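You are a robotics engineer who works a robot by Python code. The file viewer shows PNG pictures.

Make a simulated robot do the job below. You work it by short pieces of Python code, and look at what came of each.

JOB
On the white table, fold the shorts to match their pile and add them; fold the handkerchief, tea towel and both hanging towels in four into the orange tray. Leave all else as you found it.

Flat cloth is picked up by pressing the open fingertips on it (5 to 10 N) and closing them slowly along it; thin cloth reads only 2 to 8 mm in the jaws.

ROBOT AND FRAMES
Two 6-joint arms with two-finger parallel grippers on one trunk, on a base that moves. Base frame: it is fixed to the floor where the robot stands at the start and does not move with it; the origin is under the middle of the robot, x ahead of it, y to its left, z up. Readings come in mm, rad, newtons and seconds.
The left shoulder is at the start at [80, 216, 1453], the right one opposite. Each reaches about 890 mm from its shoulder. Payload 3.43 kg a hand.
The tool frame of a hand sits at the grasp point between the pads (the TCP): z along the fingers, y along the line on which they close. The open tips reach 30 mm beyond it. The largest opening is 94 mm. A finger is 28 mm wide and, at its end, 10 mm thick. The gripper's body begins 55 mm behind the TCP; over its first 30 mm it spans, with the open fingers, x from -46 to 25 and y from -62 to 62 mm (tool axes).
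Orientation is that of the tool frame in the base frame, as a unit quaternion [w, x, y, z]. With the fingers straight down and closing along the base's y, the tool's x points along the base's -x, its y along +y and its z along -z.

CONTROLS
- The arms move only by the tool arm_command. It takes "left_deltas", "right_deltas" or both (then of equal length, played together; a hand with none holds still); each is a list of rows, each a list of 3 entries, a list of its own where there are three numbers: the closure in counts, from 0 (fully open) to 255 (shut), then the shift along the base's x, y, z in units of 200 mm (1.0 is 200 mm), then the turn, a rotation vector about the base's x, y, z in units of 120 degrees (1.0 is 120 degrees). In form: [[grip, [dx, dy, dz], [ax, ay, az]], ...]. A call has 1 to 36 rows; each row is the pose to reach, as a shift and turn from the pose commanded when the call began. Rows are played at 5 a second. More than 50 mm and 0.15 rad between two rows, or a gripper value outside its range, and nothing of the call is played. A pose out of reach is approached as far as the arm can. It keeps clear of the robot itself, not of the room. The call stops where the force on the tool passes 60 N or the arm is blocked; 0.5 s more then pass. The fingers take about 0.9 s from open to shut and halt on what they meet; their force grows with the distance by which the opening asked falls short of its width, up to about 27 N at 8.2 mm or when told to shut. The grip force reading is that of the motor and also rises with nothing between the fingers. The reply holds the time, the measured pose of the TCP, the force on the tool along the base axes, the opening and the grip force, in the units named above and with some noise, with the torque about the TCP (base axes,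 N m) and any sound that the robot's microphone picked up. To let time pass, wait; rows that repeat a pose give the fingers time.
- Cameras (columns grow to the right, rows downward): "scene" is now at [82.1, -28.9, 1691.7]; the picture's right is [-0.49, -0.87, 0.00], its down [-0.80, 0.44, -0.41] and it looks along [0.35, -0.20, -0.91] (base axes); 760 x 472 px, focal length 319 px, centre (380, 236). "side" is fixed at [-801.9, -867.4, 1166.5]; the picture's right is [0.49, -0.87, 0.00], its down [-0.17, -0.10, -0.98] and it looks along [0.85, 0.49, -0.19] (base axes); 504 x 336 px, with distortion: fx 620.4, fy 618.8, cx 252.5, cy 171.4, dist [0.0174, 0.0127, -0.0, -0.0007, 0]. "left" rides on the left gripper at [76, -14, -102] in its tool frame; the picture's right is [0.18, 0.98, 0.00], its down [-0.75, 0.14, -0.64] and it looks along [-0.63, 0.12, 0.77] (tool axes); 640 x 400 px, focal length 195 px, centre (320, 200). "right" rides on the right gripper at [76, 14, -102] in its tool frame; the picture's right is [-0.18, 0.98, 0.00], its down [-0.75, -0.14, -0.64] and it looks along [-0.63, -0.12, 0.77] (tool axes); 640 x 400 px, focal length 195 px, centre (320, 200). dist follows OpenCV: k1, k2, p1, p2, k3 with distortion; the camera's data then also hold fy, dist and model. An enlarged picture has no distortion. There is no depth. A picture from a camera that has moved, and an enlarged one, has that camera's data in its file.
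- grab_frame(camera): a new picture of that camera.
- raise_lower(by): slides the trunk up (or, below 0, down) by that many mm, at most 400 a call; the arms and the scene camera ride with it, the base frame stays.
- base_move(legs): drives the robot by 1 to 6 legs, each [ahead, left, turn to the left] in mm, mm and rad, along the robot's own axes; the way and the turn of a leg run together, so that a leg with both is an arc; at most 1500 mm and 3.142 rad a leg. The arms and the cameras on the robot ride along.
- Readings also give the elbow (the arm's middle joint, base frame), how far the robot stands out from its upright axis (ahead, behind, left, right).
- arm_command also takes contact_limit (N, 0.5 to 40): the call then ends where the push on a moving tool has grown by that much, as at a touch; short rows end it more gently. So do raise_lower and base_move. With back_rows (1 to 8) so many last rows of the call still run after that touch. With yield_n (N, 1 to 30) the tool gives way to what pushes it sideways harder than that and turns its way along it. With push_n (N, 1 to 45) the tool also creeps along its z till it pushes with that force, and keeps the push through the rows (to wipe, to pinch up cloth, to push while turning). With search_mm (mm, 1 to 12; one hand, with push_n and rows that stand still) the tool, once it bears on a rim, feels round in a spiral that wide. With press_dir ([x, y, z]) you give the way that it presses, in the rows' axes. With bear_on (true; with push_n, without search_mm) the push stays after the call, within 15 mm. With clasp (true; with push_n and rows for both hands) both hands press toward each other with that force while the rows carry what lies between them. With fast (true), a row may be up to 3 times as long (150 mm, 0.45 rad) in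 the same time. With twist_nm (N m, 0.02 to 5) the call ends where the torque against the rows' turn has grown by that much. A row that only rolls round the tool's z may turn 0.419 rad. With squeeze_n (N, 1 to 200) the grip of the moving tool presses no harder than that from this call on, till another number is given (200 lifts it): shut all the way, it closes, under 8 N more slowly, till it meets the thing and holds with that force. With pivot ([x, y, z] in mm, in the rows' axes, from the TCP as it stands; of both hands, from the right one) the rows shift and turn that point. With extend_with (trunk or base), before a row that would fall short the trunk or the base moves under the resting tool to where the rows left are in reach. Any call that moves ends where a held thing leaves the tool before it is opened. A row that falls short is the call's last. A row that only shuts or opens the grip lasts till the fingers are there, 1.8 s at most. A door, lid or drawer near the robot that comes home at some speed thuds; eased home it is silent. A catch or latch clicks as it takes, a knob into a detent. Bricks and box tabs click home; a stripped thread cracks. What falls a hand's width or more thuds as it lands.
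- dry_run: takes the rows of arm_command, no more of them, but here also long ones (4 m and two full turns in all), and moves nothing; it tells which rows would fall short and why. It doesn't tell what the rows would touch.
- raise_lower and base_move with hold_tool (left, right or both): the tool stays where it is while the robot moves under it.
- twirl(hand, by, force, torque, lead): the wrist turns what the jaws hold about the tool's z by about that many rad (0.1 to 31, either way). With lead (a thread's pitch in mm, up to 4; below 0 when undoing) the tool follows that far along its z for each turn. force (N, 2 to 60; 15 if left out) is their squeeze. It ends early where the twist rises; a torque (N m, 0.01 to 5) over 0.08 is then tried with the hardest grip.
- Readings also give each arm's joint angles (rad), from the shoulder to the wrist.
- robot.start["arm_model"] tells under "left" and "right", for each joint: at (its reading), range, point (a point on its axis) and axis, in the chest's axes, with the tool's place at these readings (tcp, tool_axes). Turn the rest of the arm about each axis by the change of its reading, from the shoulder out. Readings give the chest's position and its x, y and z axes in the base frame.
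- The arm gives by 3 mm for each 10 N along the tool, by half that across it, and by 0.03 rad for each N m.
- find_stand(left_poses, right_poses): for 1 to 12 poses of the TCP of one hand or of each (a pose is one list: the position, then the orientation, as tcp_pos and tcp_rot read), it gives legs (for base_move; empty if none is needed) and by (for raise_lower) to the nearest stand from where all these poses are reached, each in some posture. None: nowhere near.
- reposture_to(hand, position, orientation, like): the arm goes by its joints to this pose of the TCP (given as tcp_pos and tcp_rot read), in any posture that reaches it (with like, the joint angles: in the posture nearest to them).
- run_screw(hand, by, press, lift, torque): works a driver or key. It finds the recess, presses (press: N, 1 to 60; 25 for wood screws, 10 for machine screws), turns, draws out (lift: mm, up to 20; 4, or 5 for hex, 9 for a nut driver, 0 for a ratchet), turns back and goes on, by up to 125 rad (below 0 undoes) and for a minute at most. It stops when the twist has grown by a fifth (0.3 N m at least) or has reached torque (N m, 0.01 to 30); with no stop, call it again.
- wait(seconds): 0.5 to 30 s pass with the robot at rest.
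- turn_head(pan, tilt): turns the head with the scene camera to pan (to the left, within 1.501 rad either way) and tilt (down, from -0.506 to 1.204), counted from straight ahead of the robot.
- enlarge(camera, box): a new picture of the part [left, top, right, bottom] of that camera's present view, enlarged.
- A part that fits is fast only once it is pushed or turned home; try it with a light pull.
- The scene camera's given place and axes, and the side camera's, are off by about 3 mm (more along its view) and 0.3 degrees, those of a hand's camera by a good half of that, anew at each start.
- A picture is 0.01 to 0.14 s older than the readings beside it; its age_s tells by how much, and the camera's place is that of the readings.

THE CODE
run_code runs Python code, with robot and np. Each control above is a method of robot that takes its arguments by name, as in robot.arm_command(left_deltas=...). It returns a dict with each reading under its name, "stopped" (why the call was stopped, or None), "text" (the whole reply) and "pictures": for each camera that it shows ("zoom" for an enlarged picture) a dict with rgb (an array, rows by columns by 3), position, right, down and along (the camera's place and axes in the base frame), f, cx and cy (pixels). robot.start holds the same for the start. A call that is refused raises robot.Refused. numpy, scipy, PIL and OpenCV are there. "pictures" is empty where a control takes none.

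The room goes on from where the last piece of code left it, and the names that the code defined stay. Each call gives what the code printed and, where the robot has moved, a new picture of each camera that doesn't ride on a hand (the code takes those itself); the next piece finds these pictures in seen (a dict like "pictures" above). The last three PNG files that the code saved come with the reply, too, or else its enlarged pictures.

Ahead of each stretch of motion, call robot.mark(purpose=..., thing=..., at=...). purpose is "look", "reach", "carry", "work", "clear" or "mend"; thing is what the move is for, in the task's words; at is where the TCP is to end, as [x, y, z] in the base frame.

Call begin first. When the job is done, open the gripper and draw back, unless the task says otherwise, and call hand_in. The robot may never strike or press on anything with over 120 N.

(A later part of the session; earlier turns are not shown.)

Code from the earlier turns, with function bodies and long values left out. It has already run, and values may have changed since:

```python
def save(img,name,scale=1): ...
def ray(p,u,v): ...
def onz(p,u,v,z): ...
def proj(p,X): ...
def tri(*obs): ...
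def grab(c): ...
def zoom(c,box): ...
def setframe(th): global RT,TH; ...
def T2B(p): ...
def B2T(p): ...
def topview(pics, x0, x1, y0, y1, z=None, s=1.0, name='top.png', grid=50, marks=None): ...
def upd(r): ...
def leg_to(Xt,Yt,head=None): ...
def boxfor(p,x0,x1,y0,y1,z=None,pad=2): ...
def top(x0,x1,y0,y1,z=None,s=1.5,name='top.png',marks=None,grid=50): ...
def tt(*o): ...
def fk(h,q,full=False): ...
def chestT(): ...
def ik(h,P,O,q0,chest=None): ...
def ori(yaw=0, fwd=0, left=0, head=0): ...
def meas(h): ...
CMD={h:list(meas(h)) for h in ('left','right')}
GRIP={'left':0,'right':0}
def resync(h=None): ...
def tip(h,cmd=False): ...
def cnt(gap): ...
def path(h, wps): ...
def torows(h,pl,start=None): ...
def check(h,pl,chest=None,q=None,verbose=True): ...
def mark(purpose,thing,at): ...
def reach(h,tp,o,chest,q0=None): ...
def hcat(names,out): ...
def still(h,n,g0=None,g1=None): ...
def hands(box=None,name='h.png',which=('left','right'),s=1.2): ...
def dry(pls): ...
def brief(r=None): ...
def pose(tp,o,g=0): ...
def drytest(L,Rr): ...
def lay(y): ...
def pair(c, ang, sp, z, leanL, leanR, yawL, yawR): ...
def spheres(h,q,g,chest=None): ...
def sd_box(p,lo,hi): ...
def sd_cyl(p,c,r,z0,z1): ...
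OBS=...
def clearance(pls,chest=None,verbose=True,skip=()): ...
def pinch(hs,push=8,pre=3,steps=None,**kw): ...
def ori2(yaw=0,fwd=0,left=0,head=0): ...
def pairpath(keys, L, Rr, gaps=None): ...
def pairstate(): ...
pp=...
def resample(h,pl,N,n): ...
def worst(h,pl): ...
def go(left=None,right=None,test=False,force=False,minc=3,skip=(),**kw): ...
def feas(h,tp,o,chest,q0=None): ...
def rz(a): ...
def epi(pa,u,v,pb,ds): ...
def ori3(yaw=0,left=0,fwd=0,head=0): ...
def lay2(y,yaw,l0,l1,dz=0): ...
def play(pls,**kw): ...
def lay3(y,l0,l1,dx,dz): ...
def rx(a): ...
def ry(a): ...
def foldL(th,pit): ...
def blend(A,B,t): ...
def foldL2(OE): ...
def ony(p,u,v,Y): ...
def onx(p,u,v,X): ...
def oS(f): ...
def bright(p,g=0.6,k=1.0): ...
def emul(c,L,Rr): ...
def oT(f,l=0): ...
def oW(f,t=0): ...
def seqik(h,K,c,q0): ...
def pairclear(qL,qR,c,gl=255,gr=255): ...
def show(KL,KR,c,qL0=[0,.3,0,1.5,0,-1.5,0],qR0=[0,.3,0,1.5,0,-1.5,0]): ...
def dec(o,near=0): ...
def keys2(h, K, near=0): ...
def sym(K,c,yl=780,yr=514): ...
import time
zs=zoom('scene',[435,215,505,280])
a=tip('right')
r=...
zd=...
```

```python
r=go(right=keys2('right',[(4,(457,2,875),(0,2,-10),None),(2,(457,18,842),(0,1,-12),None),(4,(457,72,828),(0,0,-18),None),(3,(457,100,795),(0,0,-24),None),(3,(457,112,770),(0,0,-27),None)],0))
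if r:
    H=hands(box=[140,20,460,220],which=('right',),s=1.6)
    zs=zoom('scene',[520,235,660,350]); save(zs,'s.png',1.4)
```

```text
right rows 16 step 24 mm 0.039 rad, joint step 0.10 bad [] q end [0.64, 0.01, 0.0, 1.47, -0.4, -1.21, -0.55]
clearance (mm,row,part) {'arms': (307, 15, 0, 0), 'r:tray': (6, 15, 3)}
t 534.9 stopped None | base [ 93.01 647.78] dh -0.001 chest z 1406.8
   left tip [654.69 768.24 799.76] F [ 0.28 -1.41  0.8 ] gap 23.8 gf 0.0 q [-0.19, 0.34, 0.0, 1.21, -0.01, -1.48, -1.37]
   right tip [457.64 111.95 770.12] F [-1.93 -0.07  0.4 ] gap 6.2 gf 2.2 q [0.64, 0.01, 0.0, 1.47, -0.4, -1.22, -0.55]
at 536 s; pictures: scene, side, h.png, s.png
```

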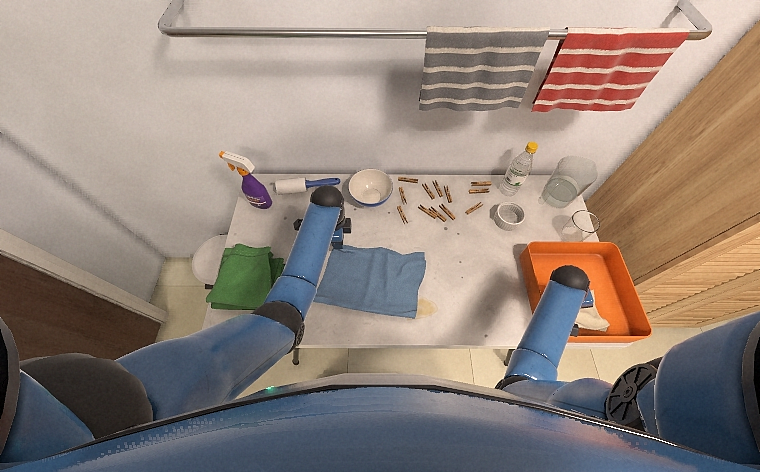

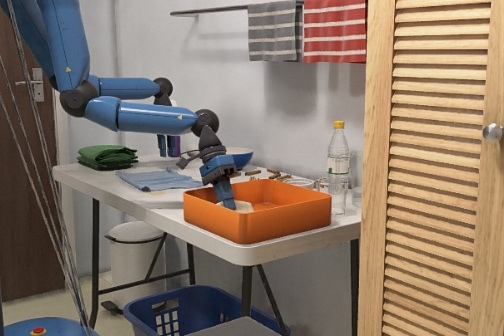

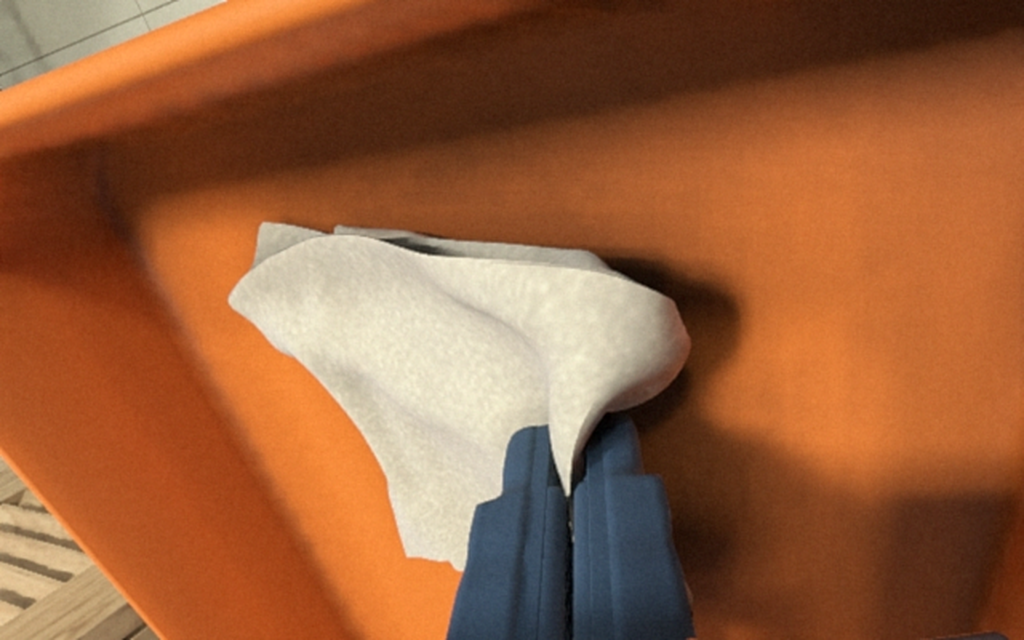

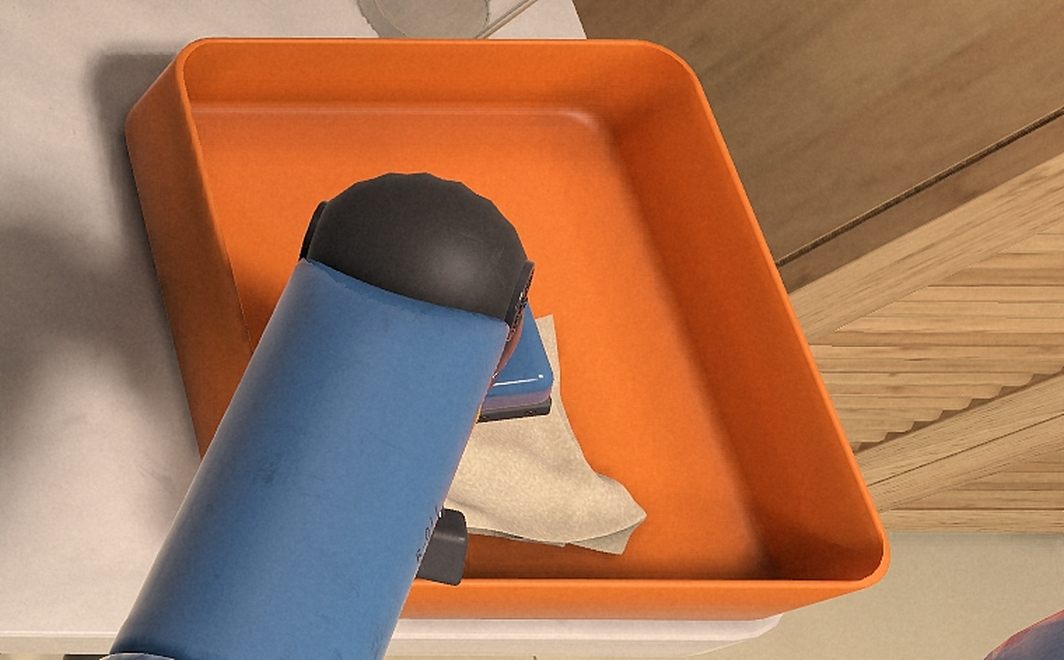

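```python
import inspect
print(tip('right'),tip('left'),GRIP,chestT())
```

```text
[457.64 111.95 770.12] [654.69 768.24 799.76] {'left': np.float64(189.8936170212766), 'right': np.float64(255.0)} [  94.53  646.25 1406.8 ]
at 536 s; pictures: none, as the robot has not moved
```

```python
top(350,700,-90,260,z=760,s=2.2,name='top.png')
p=grab('right'); save(bright(p,0.8),'right.png',1.4)
p=grab('scene'); save(p,'scene.png',1.5)
print(dec(CMD['right'][1],0))
```

```text
[ -0.04  -0.06 -26.8 ]
at 539 s; pictures: top.png, right.png, scene.png
```

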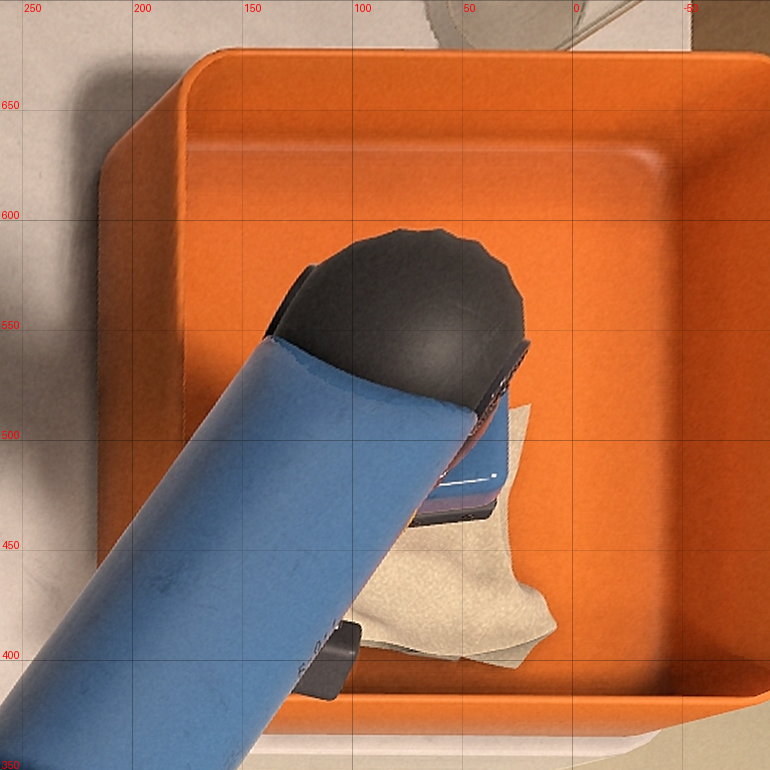

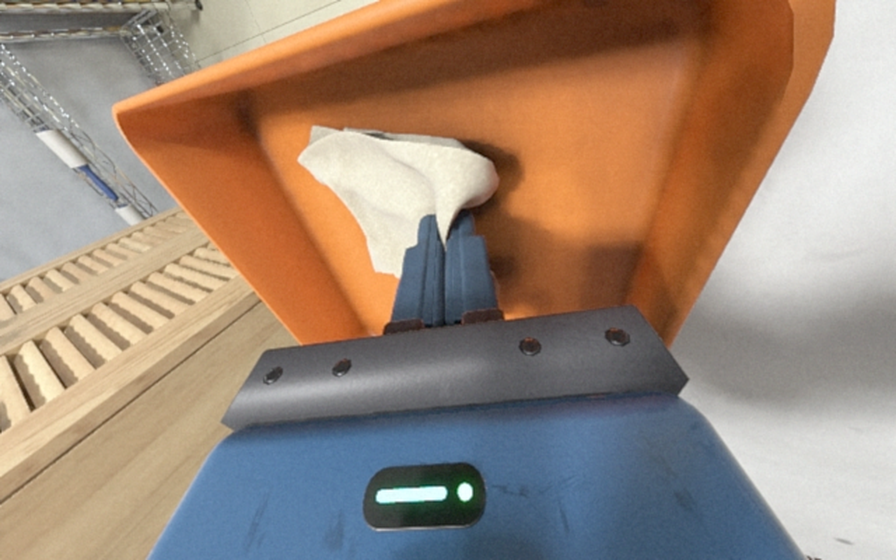

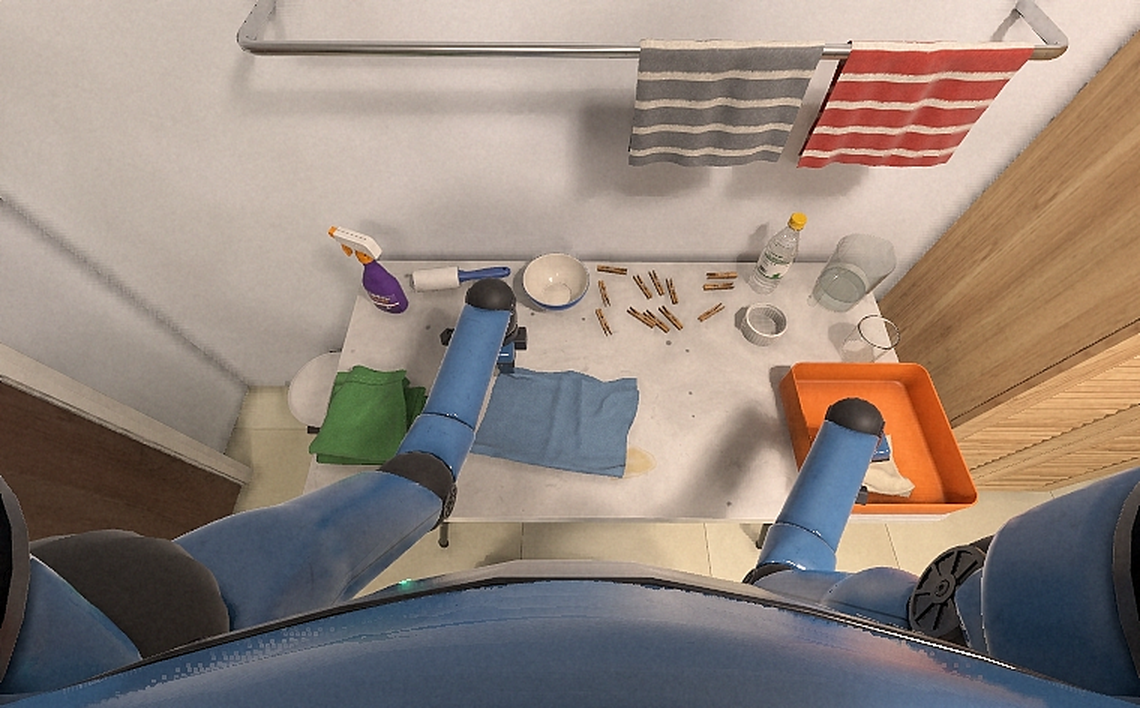

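```python
mark('clear','handkerchief',[465,190,930])
K=[(3,[457.6,118,760],(0,0,-22),10),(3,[457.6,130,753],(0,0,-13),20),(3,[457.6,146,754],(0,0,-4),22),(3,[459,152,790],(0,2,0),24),(3,[462,160,850],(0,5,0),30),(3,[466,215,900],(-3,8,0),40)]
pl=keys2('right',K,0)
r=go(right=pl,minc=2)
top(350,700,-90,260,z=750,s=2.2,name='top.png')
p=grab('right'); save(bright(p,0.8),'right.png',1.4)
```

```text
right rows 18 step 29 mm 0.057 rad, joint step 0.09 bad [] q end [0.69, -0.02, 0.0, 1.99, 0.09, -1.86, -0.61]
clearance (mm,row,part) {'arms': (306, 17, 0, 0), 'r:tray': (4, 2, 3)}
t 542.8 stopped None | base [ 92.97 647.87] dh -0.001 chest z 1406.7
   left tip [654.49 768.7  799.96] F [-0.16 -1.16  1.2 ] gap 23.8 gf 0.1 q [-0.19, 0.34, 0.0, 1.21, -0.01, -1.48, -1.37]
   right tip [465.25 215.94 900.3 ] F [ 0.95  0.84 -1.5 ] gap 40.1 gf 0.0 q [0.69, -0.02, 0.0, 2.0, 0.09, -1.85, -0.61]
at 543 s; pictures: scene, side, top.png, right.png
```

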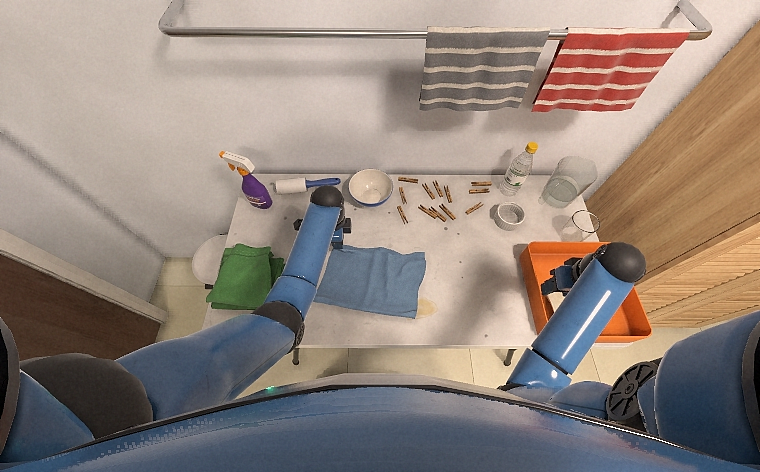

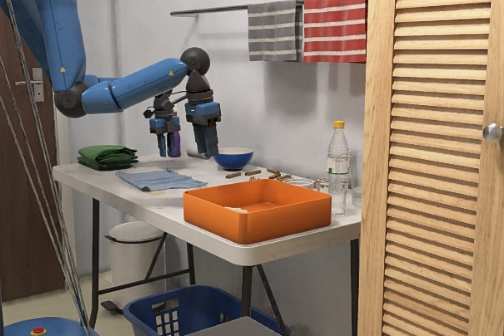

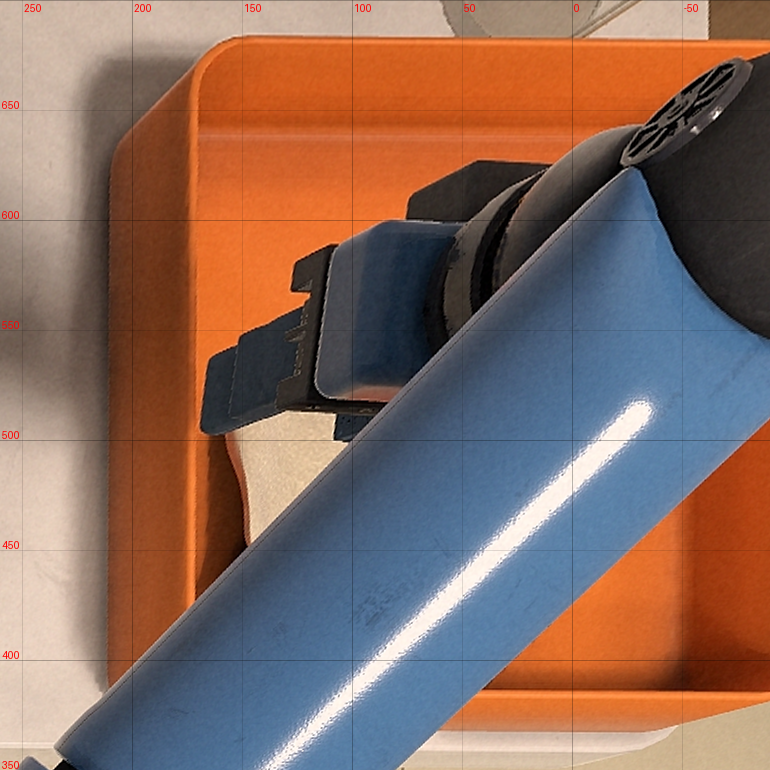

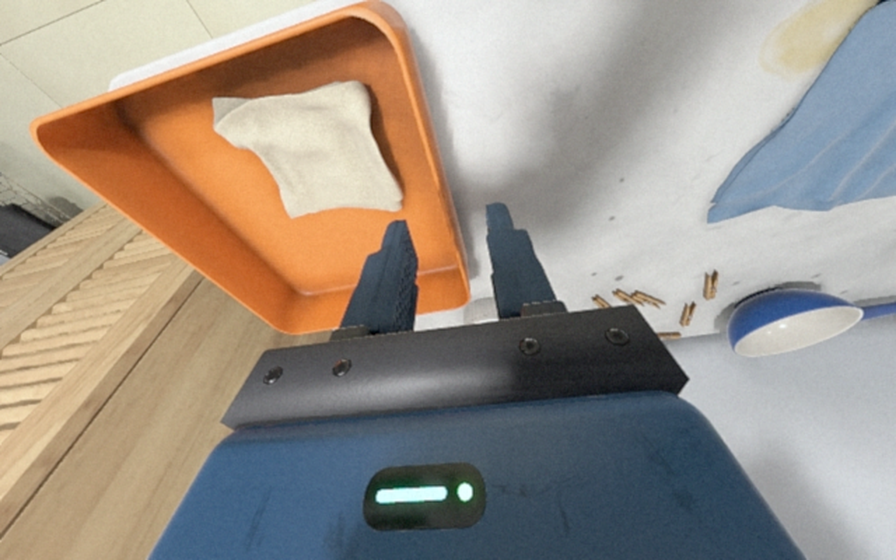

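```python
z=zoom('right',[120,20,330,190]); save(bright(z,0.9),'right.png',1.2)
print(z['rgb'].shape)
topview([z],360,660,-70,220,z=752,s=2.5,name='top2.png',grid=50)
zz=top(400,740,460,900,z=744,s=2.2,name='top.png')
```

```text
(400, 640, 3)
at 543 s; pictures: right.png, top2.png, top.png
```

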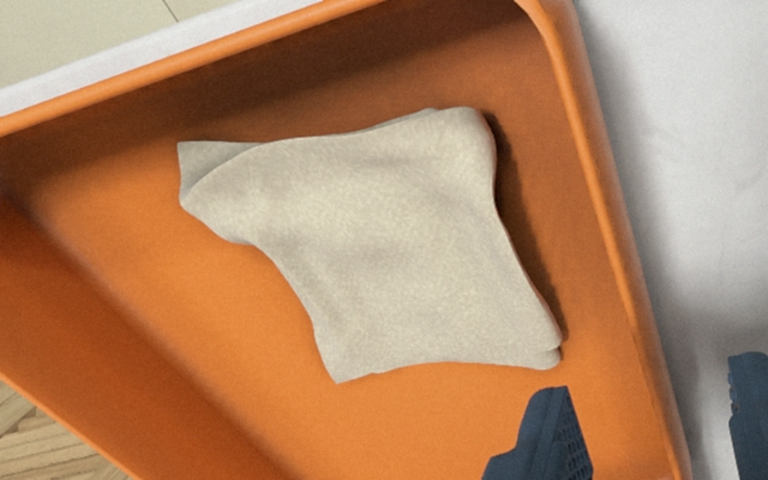

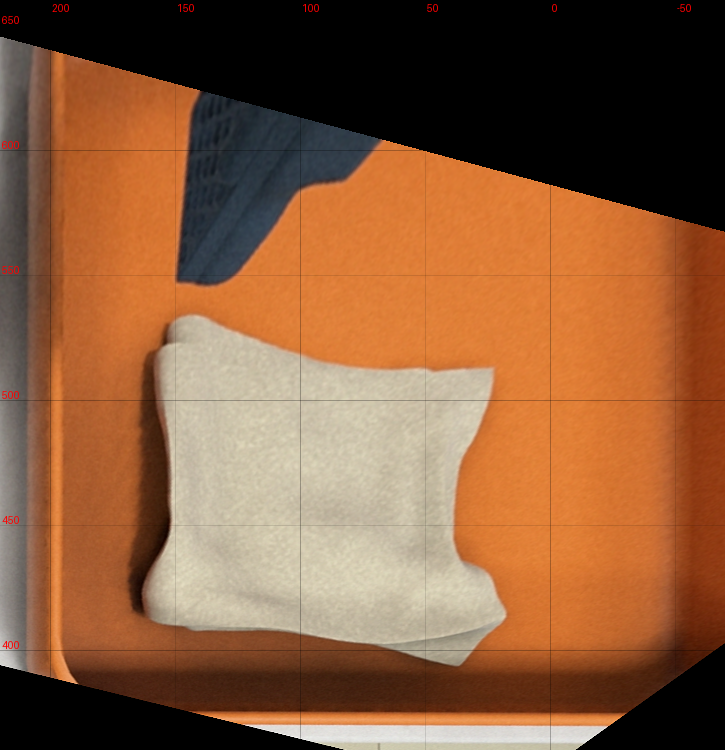

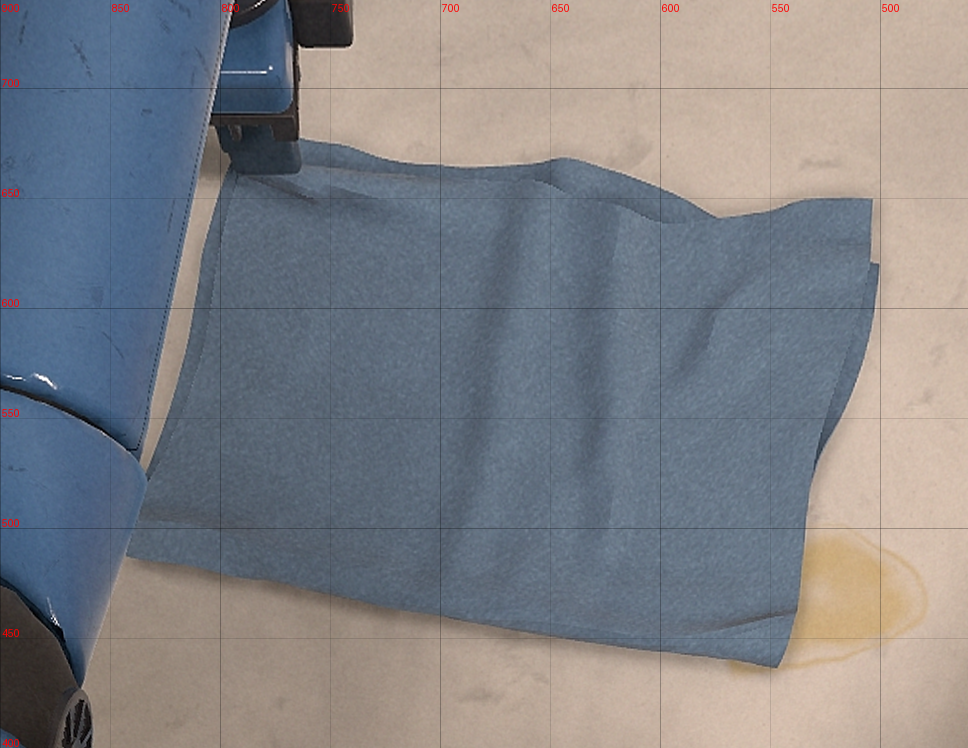

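```python
print([ (j['range']) for j in robot.start['arm_model']['left']['joints']] if 'joints' in robot.start['arm_model']['left'] else robot.start['arm_model']['left'])
oN=ori2(0,16,0,-13); oF=ori2(-176,0,0,-13)
KR=[(5,[470,420,880],ori2(0,12,0,-6),60),(6,[482,660,810],oN,78),(4,[484,689,762],oN,78)]
KL=[(5,[650,735,815],ori2(-130,2,0,0),50),(6,[636,665,795],oF,78),(4,[632,654,762],oF,78)]
go(left=KL,right=KR,test=True)
print(OBS.keys())
```

```text
{'at': [-0.47002, 0.19618, 0.0, 1.5317, 0.00017, -1.7284, 0.47019], 'range': [[-1.8675, 1.8675], [-1.15192, 2.16421], [0.0, 0.0], [0.03491, 2.56563], [-2.86234, 2.86234], [-2.00713, 2.00713], [-3.00197, 3.00197]], 'point': [[79.7, 215.7, 102.1], [79.8, 215.7, 0.2], [98.7, 206.1, -106.4], [175.2, 167.3, -348.0], [269.8, 119.2, -368.7], [460.0, 22.6, -334.9], [459.9, 22.6, -404.9]], 'axis': [[-0.0002, 0.0001, 1.0], [-0.4529, -0.8916, 0.0], [0.0, 0.0, 0.0], [-0.4529, -0.8916, 0.0], [-0.8806, 0.4473, -0.1565], [-0.4529, -0.8915, 0.0002], [0.0004, 0.0, 1.0]], 'slides': [False, False, False, False, False, False, False], 'tcp': [459.9, 22.6, -539.9], 'tool_axes': [[-1.0, -0.0001, 0.0004], [-0.0001, 1.0, 0.0], [-0.0004, 0.0, -1.0]]}
left rows 18 step 13 mm 0.143 rad, joint step 0.13 bad [] q end [-0.43, 0.49, 0.0, 0.86, -0.0, -1.35, -2.87]
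right rows 18 step 42 mm 0.020 rad, joint step 0.17 bad [] q end [-0.83, 0.05, 0.0, 1.46, -0.25, -1.37, 1.09]
clearance (mm,row,part) {'arms': (-5, 14, 1, 2)}
DRY: left hand would fall short: row 14, 15 (row 14: the arm would meet the other arm; short by 6.0 mm and 0.035 rad; another posture of the arm reaches the last pose; with extend_with the robot looks for a place from which the rows are in reach)
right hand would fall short: row 14 (row 14: the arm would meet the other arm; short by 14.0 mm and 0.0 rad; another posture of the arm reaches the last pose; with extend_with the robot looks for a place from which the rows are in reach)
dict_keys(['table', 'wall', 'pile', 'bowl', 'bottle', 'jug', 'glass', 'ramekin', 'spray', 'roller', 'pegs', 'rail', 'cabinet', 'tray1', 'tray2', 'tray3', 'tray4'])
at 543 s; pictures: scene, side
```

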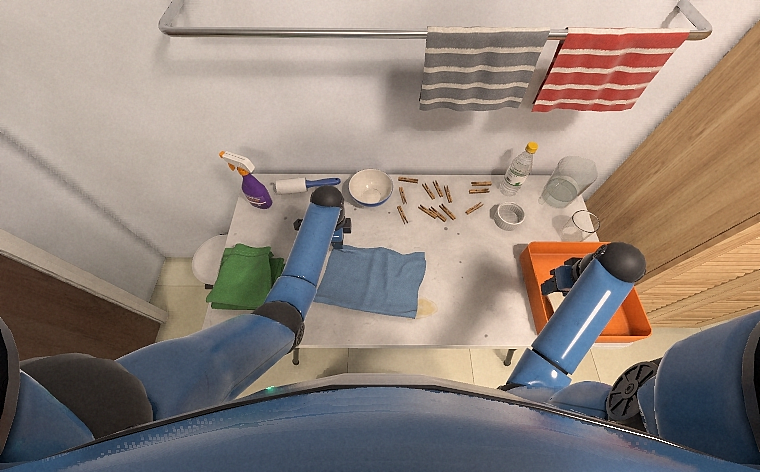

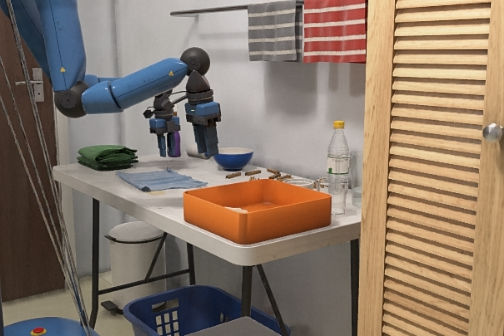

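```python
for fw in (8,12,16):
    oN=ori2(0,fw,0,-13); oF=ori2(180,0,0,-13)
    KL=keys2('left',[(7,[560,790,830],(-55,6,2),50),(9,[492,715,805],dec(oN),78),(4,[484,689,762],dec(oN),78)],-90)
    KR=keys2('right',[(7,[540,400,880],(55,4,0),55),(9,[628,630,805],dec(oF,170),78),(4,[632,654,762],dec(oF,170),78)],0)
    go(left=KL,right=KR,test=True)
```

```text
left rows 41 step 9 mm 0.053 rad, joint step 0.07 bad [] q end [-0.54, -0.08, 0.0, 1.62, -0.04, -1.4, 0.32]
right rows 41 step 17 mm 0.142 rad, joint step 0.11 bad [] q end [-0.45, 0.51, 0.0, 0.82, 0.0, -1.33, -2.46]
clearance (mm,row,part) {'arms': (45, 40, 2, 1)}
DRY: every row is in reach
left rows 41 step 9 mm 0.054 rad, joint step 0.07 bad [] q end [-0.55, -0.12, 0.0, 1.65, -0.07, -1.33, 0.34]
right rows 41 step 17 mm 0.142 rad, joint step 0.11 bad [] q end [-0.45, 0.51, 0.0, 0.82, 0.0, -1.33, -2.46]
clearance (mm,row,part) {'arms': (58, 40, 2, 1)}
DRY: every row is in reach
left rows 41 step 9 mm 0.055 rad, joint step 0.07 bad [] q end [-0.57, -0.16, 0.0, 1.67, -0.1, -1.25, 0.36]
right rows 41 step 17 mm 0.142 rad, joint step 0.11 bad [] q end [-0.45, 0.51, 0.0, 0.82, 0.0, -1.33, -2.46]
clearance (mm,row,part) {'arms': (70, 40, 2, 1)}
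DRY: every row is in reach
at 543 s; pictures: scene, side
```

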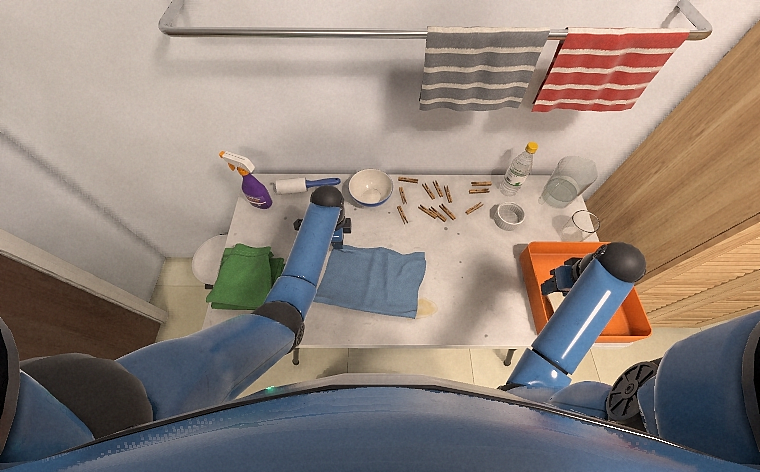

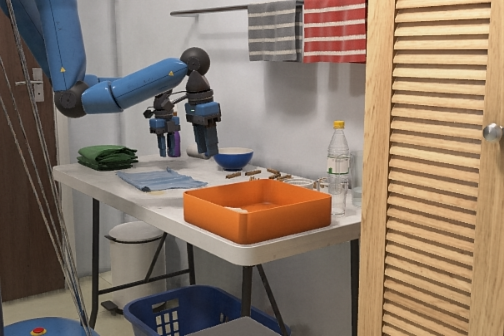

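```python
def pairposes(keys,L,Rr):
    KL=[];KR=[]
    for cx,cy,z,ang,sp,lam in keys:
        u=np.array([np.cos(np.radians(ang)),np.sin(np.radians(ang)),0]); c=np.array([cx,cy,z])
        KL.append((c+u*sp/2+[0,0,L[2]],ori2(L[0],L[1],lam,ang-180))); KR.append((c-u*sp/2+[0,0,Rr[2]],ori2(Rr[0],Rr[1],lam,ang-180)))
    return KL,KR
keys=[(558,671,742,166.7,152,0),(558,671,800,166.7,152,0),(560,665,880,160,152,0),(570,655,950,130,152,3),(590,640,975,90,152,8)]
KL,KR=pairposes(keys,(0,4,0),(180,0,0))
show(KL,KR,chestT(),qL0=[-.54,-.08,0,1.6,0,-1.4,.3],qR0=[-.45,.5,0,.8,0,-1.3,-2.46])
print(emul(chestT(),KL,KR))
def clr(KL,KR,c,qL0,qR0,gap=6,skip=()):
    a=seqik('left',KL,c,qL0); b=seqik('right',KR,c,qR0)
    for x,y,k in zip(a,b,KL):
        res={}
        for h,q in (('left',x[0]),('right',y[0])):
            s_=spheres(h,q,cnt(gap),c)
            for kk,f in OBS.items():
                if kk in skip: continue
                d=f(s_[:,:3])-s_[:,3]
                if kk in('table','pile'): d=np.where(s_[:,4]==6,99,d)
                if d.min()<30: res[h[0]+':'+kk]=(round(d.min()),int(s_[d.argmin(),4]))
        print(np.round(k[0]),'L',np.round(x[0],2)[[0,1,3,4,5,6]],'%d %.2f'%x[1:],'R',np.round(y[0],2)[[0,1,3,4,5,6]],'%d %.2f'%y[1:],'arms',pairclear(x[0],y[0],c),res)
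for cb in ([100,230,1407],[100,150,1407]):
    keys=[(600,74,975,90,152,8),(620,74,900,90,152,15),(600,74,850,90,152,25),(560,74,800,90,152,35),(520,74,765,90,152,38),(495,74,758,90,152,20)]
    KL,KR=pairposes(keys,(0,4,0),(180,0,0))
    clr(KL,KR,np.array(cb,float),[-.3,0,0,1.6,0,-1.4,-1.3],[0,0,0,1.6,0,-1.4,-1.3])
    print(emul(cb,KL,KR))
```

```text
L [-0.52 -0.03  1.5  -0.02 -1.41  0.3 ] 0 0.00 | R [-0.45  0.55  0.67  0.   -1.23 -2.46] 0 0.00 | arms 39
   L [-0.52 -0.05  1.71 -0.02 -1.59  0.29] 0 0.00 | R [-0.45  0.47  1.02  0.   -1.48 -2.46] 0 0.00 | arms 27
   L [-0.51 -0.02  1.93 -0.01 -1.84  0.15] 0 0.00 | R [-0.43  0.43  1.33  0.   -1.76 -2.37] 0 0.00 | arms 35
   L [-0.42  0.06  2.06 -0.02 -1.99 -0.47] 1 0.05 | R [-0.35  0.36  1.66  0.02 -1.97 -1.91] 0 0.00 | arms 68
   L [-0.33  0.23  1.93  0.02 -1.99 -1.24] 0 0.01 | R [-0.33  0.22  1.94 -0.05 -1.99 -1.26] 1 0.04 | arms 66
left hand would fall short: row 4, 5 (row 4: joint 5 at its end (1 is at the shoulder); short by 9.0 mm and 0.052 rad; another posture of the arm reaches the last pose; with extend_with the robot looks for a place from which the rows are in reach)
right hand would fall short: row 5 (row 5: joint 5 at its end (1 is at the shoulder); short by 5.0 mm and 0.052 rad; the last pose is in reach with the trunk moved by 50.0 mm; with extend_with the robot looks for a place from which the rows are in reach)
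[600. 150. 975.] L [-0.62  0.42  1.65 -0.03 -1.91 -0.96] 0 0.00 R [ 0.04  0.17  2.01  0.01 -1.99 -1.61] 1 0.04 arms 65 {}
[620. 150. 900.] L [-0.63  0.34  1.5  -0.1  -1.59 -0.96] 0 0.00 R [ 0.04  0.09  1.84  0.01 -1.67 -1.61] 0 0.00 arms 65 {}
[600. 150. 850.] L [-0.72  0.19  1.51 -0.23 -1.32 -0.86] 0 0.00 R [ 0.05 -0.1   1.85  0.02 -1.31 -1.62] 0 0.00 arms 65 {}
[560. 150. 800.] L [-0.85  0.06  1.46 -0.45 -1.07 -0.61] 0 0.00 R [ 0.07 -0.29  1.8   0.05 -0.9  -1.66] 0 0.00 arms 65 {}
[520. 150. 765.] L [-0.96 -0.    1.39 -0.59 -0.99 -0.41] 0 0.00 R [ 0.08 -0.39  1.74  0.08 -0.68 -1.7 ] 0 0.00 arms 65 {'l:tray1': (23, 3), 'l:tray4': (23, 3), 'r:tray1': (23, 3), 'r:tray3': (26, 3)}
[495. 150. 758.] L [-0.87  0.04  1.43 -0.23 -1.2  -0.66] 0 0.00 R [ 0.07 -0.31  1.77  0.03 -1.11 -1.65] 0 0.00 arms 65 {'l:tray4': (27, 3)}
right hand would fall short: row 1 (row 1: joint 5 at its end (1 is at the shoulder); short by 23.0 mm and 0.14 rad; another posture of the arm reaches the last pose; with extend_with the robot looks for a place from which the rows are in reach)
[600. 150. 975.] L [-0.47  0.31  1.81 -0.   -1.96 -1.1 ] 0 0.00 R [-0.16  0.18  1.99 -0.03 -1.99 -1.42] 1 0.04 arms 65 {}
[620. 150. 900.] L [-0.48  0.22  1.67 -0.06 -1.63 -1.11] 0 0.00 R [-0.17  0.1   1.82 -0.04 -1.67 -1.41] 0 0.00 arms 65 {}
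[600. 150. 850.] L [-0.56  0.06  1.67 -0.17 -1.32 -1.02] 0 0.00 R [-0.2  -0.08  1.83 -0.08 -1.32 -1.37] 0 0.00 arms 65 {}
[560. 150. 800.] L [-0.68 -0.1   1.63 -0.37 -1.02 -0.8 ] 0 0.00 R [-0.25 -0.27  1.78 -0.18 -0.92 -1.25] 0 0.00 arms 65 {}
[520. 150. 765.] L [-0.79 -0.17  1.56 -0.52 -0.91 -0.58] 0 0.00 R [-0.31 -0.37  1.72 -0.29 -0.73 -1.1 ] 0 0.00 arms 65 {'l:tray1': (23, 3), 'l:tray4': (23, 3), 'r:tray1': (23, 3), 'r:tray3': (26, 3)}
[495. 150. 758.] L [-0.7  -0.12  1.6  -0.18 -1.17 -0.84] 0 0.00 R [-0.26 -0.29  1.76 -0.1  -1.13 -1.28] 0 0.00 arms 65 {'l:tray4': (27, 3)}
right hand would fall short: row 1 (row 1: joint 5 at its end (1 is at the shoulder); short by 29.0 mm and 0.14 rad; another posture of the arm reaches the last pose; with extend_with the robot looks for a place from which the rows are in reach)
at 543 s; pictures: scene, side
```

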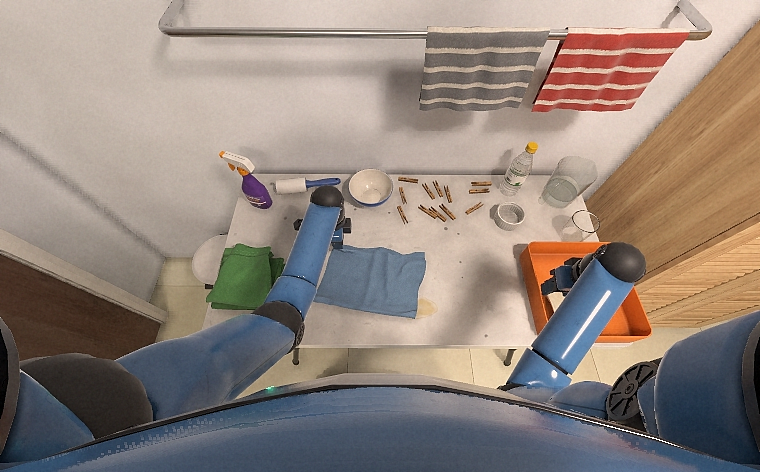

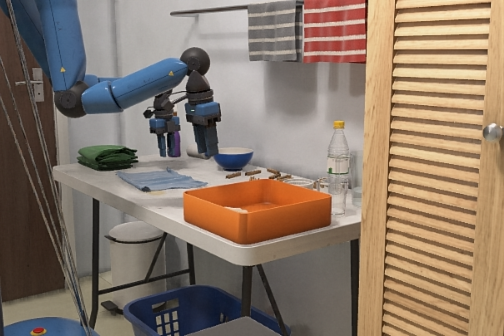

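```python
oN=ori2(0,6,0,-13); oF=ori2(180,0,0,-13)
KL=keys2('left',[(7,[560,790,830],(-55,5,2),50),(9,[492,715,805],dec(oN),76),(4,[484,689,758],dec(oN),76)],-90)
KR=keys2('right',[(7,[540,400,880],(60,4,0),55),(9,[626,625,805],dec(oF,170),76),(4,[631,654,758],dec(oF,170),76)],0)
mark('reach','tea towel',[484,689,772])
r=go(left=KL,right=KR)
o=hands(None,'h.png')
for h in ('left','right'):
    topview([o[h]],420,700,540,800,z=745,s=2.2,name=h+'t.png',grid=50)
hcat(['leftt.png','rightt.png'],'t.png')
```

```text
left rows 39 step 10 mm 0.056 rad, joint step 0.07 bad [] q end [-0.53, -0.06, 0.0, 1.58, -0.03, -1.43, 0.31]
right rows 39 step 17 mm 0.142 rad, joint step 0.11 bad [] q end [-0.45, 0.52, 0.0, 0.8, 0.0, -1.31, -2.46]
clearance (mm,row,part) {'arms': (39, 38, 2, 1)}
t 551.7 stopped None | base [ 93.01 647.78] dh -0.001 chest z 1406.8
   left tip [484.67 689.07 757.26] F [-0.81  0.63  1.5 ] gap 75.8 gf 0.1 q [-0.52, -0.06, 0.0, 1.58, -0.03, -1.42, 0.3]
   right tip [631.49 652.96 757.9 ] F [ 0.34 -0.29  0.5 ] gap 77.0 gf 0.0 q [-0.46, 0.52, 0.0, 0.79, -0.0, -1.31, -2.46]
at 552 s; pictures: scene, side, h.png, t.png
```

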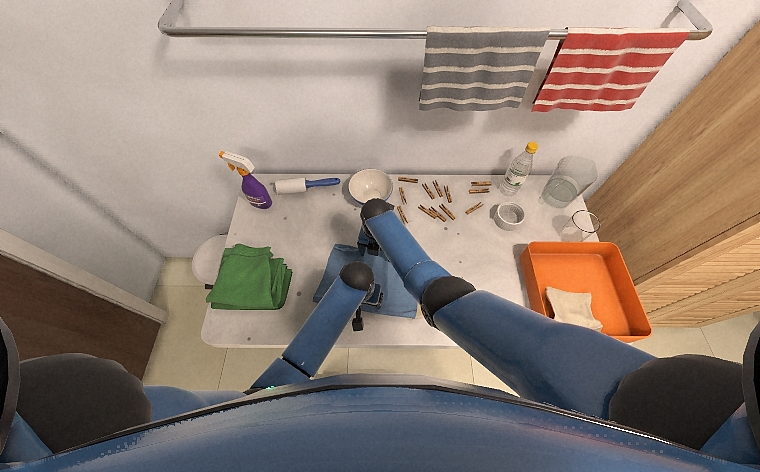

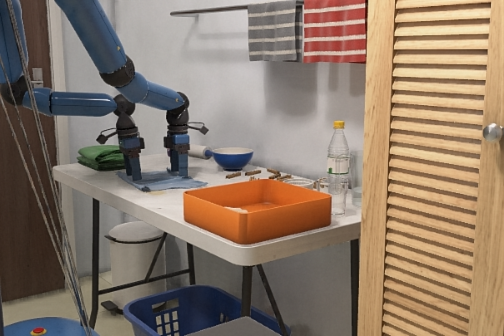

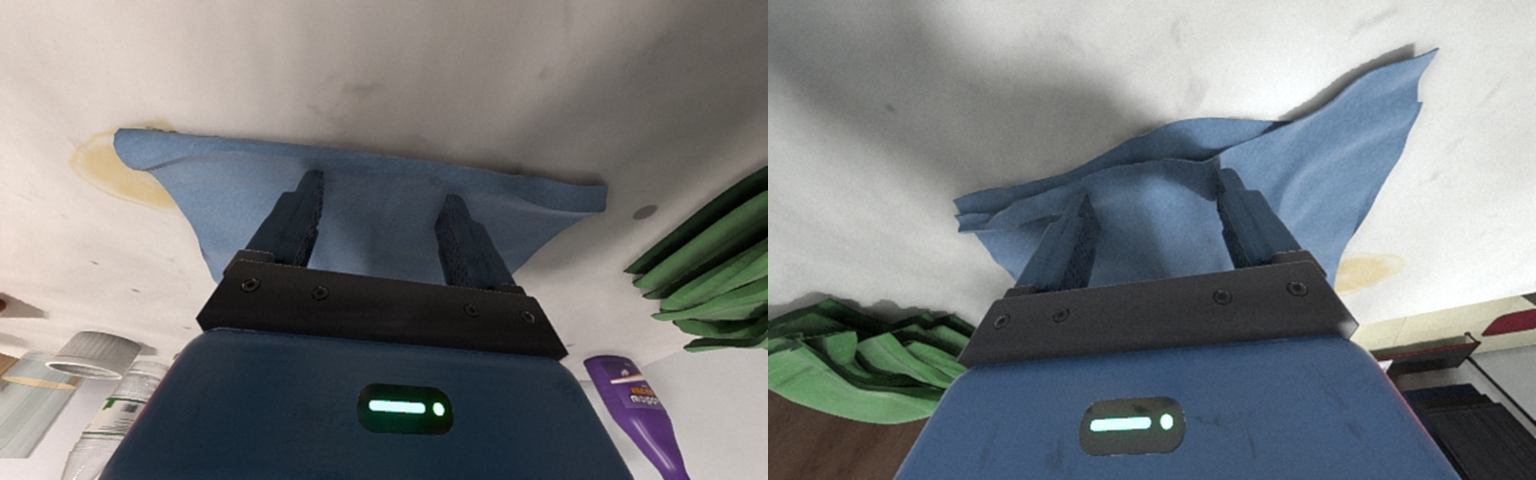

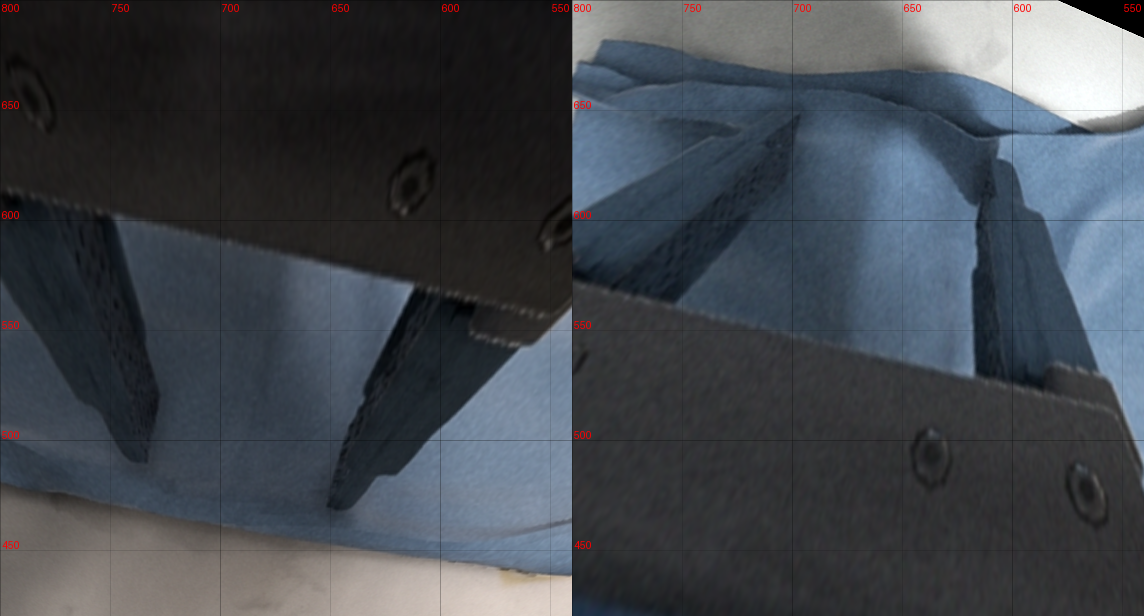

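```python
mark('reach','tea towel',[483,689,773])
r=go(left=[(3,[483,689,745],oN,None)],right=[(3,[629,654.5,744],oF,None)])
r=pinch(['left','right'],push=8,pre=3,steps=[62,48,34,20],press_dir=[0,0,-1])
o=hands([120,30,520,280],'h.png')
```

```text
left rows 3 step 4 mm 0.002 rad, joint step 0.02 bad [] q end [-0.53, -0.06, 0.0, 1.54, -0.03, -1.38, 0.31]
right rows 3 step 5 mm 0.002 rad, joint step 0.03 bad [] q end [-0.46, 0.54, 0.0, 0.71, 0.0, -1.25, -2.46]
clearance (mm,row,part) {'arms': (41, 0, 2, 1)}
t 553.0 stopped None | base [ 93.01 647.78] dh -0.001 chest z 1406.8
   left tip [482.92 688.81 744.66] F [-0.79 -1.21  0.4 ] gap 75.8 gf 0.0 q [-0.53, -0.06, 0.0, 1.54, -0.03, -1.38, 0.31]
   right tip [628.86 654.01 744.  ] F [ 2.26 -1.21  0.6 ] gap 76.1 gf 0.1 q [-0.46, 0.54, 0.0, 0.71, -0.0, -1.25, -2.45]
t 558.4 stopped None | base [ 92.97 647.87] dh -0.001 chest z 1406.8
   left tip [483.2  687.85 743.19] F [1.14 1.9  8.8 ] gap 7.0 gf 19.7 q [-0.53, -0.06, 0.0, 1.53, -0.03, -1.37, 0.31]
   right tip [629.03 654.5  741.9 ] F [-0.93 -1.38  7.9 ] gap 6.5 gf 22.7 q [-0.46, 0.54, 0.0, 0.69, -0.0, -1.23, -2.46]
at 558 s; pictures: scene, side, h.png
```

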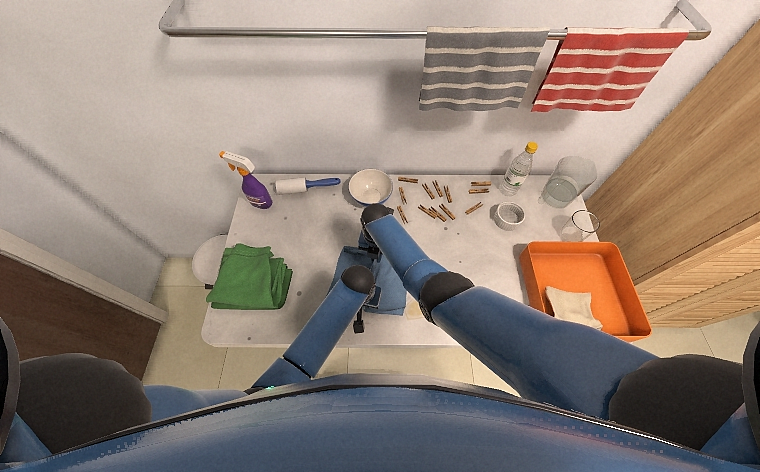

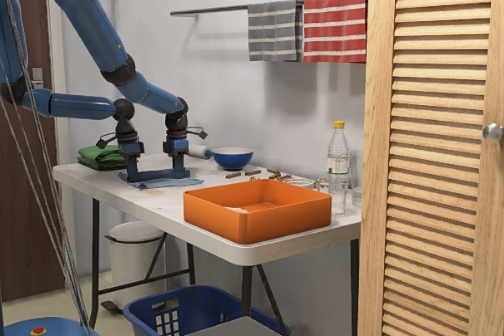

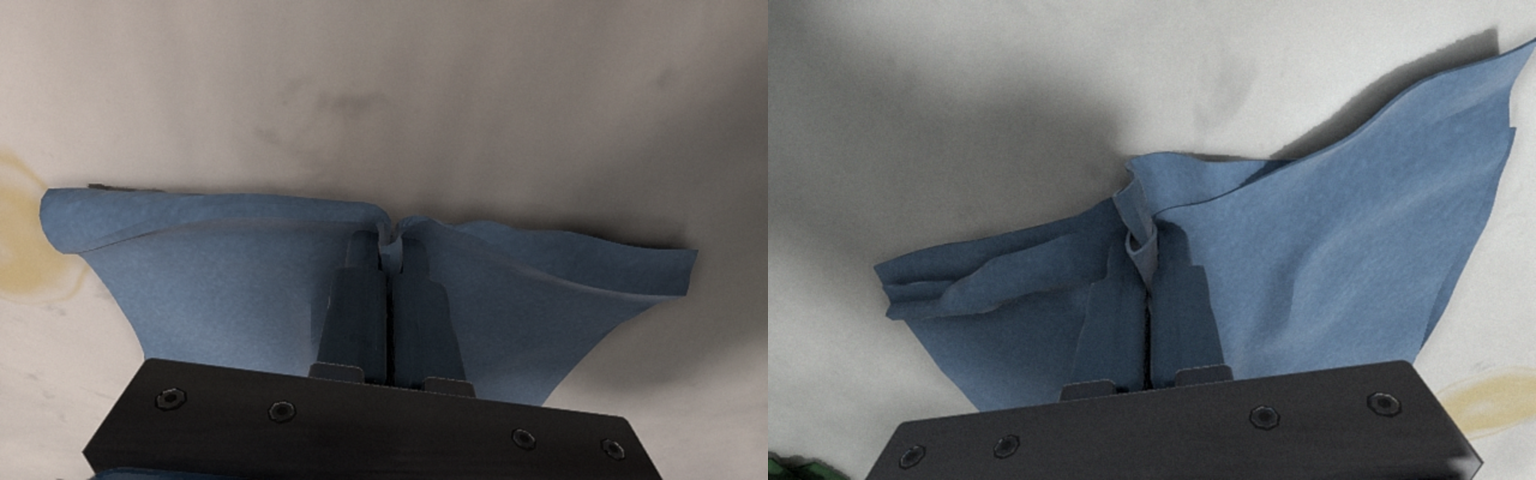

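```python
s0=pairstate(); print(s0)
mark('work','tea towel',[575,735,950])
LL=(0,6,0); RR=(180,0,0)
keys=[s0,(5,556,671,800,s0[4],s0[5],0),(6,558,668,885,s0[4]-3,s0[5],0)]
pp=pairpath(keys,LL,RR)
r=go(left=pp['left'],right=pp['right'])
o=hands([120,30,520,280],'h.png')
z=zoom('side',[90,100,230,200]); save(z,'side.png',1.5)
```

```text
[0, np.float64(556.1129368037498), np.float64(671.1735010683321), np.float64(741.9010188395417), np.float64(167.11662694263487), np.float64(149.59243982570715)]
Traceback (most recent call last):
  File "code186", line 5, in <module>
    pp=pairpath(keys,LL,RR)
  File "code33", line 6, in pairpath
    K=np.array(keys,float); ts=np.cumsum(K[:,0]); V=PchipInterpolator(ts,K[:,1:])(np.arange(1,int(ts[-1])+1))
ValueError: setting an array element with a sequence. The requested array has an inhomogeneous shape after 1 dimensions. The detected shape was (3,) + inhomogeneous part.
at 558 s; pictures: none, as the robot has not moved
```

```python
s0=pairstate()+[0]
keys=[s0,(5,556,671,800,s0[4],s0[5],0),(6,558,668,885,s0[4]-3,s0[5],0)]
pp=pairpath(keys,LL,RR)
r=go(left=pp['left'],right=pp['right'])
o=hands([120,30,520,280],'h.png')
z=zoom('side',[90,100,230,200]); save(z,'side.png',1.5)
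```

```text
left rows 11 step 15 mm 0.013 rad, joint step 0.05 bad [] q end [-0.52, -0.04, 0.0, 1.96, -0.03, -1.82, 0.24]
right rows 11 step 15 mm 0.013 rad, joint step 0.07 bad [] q end [-0.44, 0.44, 0.0, 1.33, 0.0, -1.77, -2.42]
clearance (mm,row,part) {'arms': (29, 7, 2, 1)}
t 561.1 stopped None | base [ 93.01 647.78] dh -0.001 chest z 1406.7
   left tip [485.5  689.3  881.34] F [ 1.25  0.64 -2.8 ] gap 6.7 gf 19.5 q [-0.52, -0.04, 0.0, 1.96, -0.03, -1.82, 0.25]
   right tip [629.02 647.08 881.4 ] F [ 0.6   1.13 -2.2 ] gap 6.5 gf 22.7 q [-0.45, 0.44, 0.0, 1.32, -0.0, -1.76, -2.42]
at 562 s; pictures: scene, side, h.png, side.png
```

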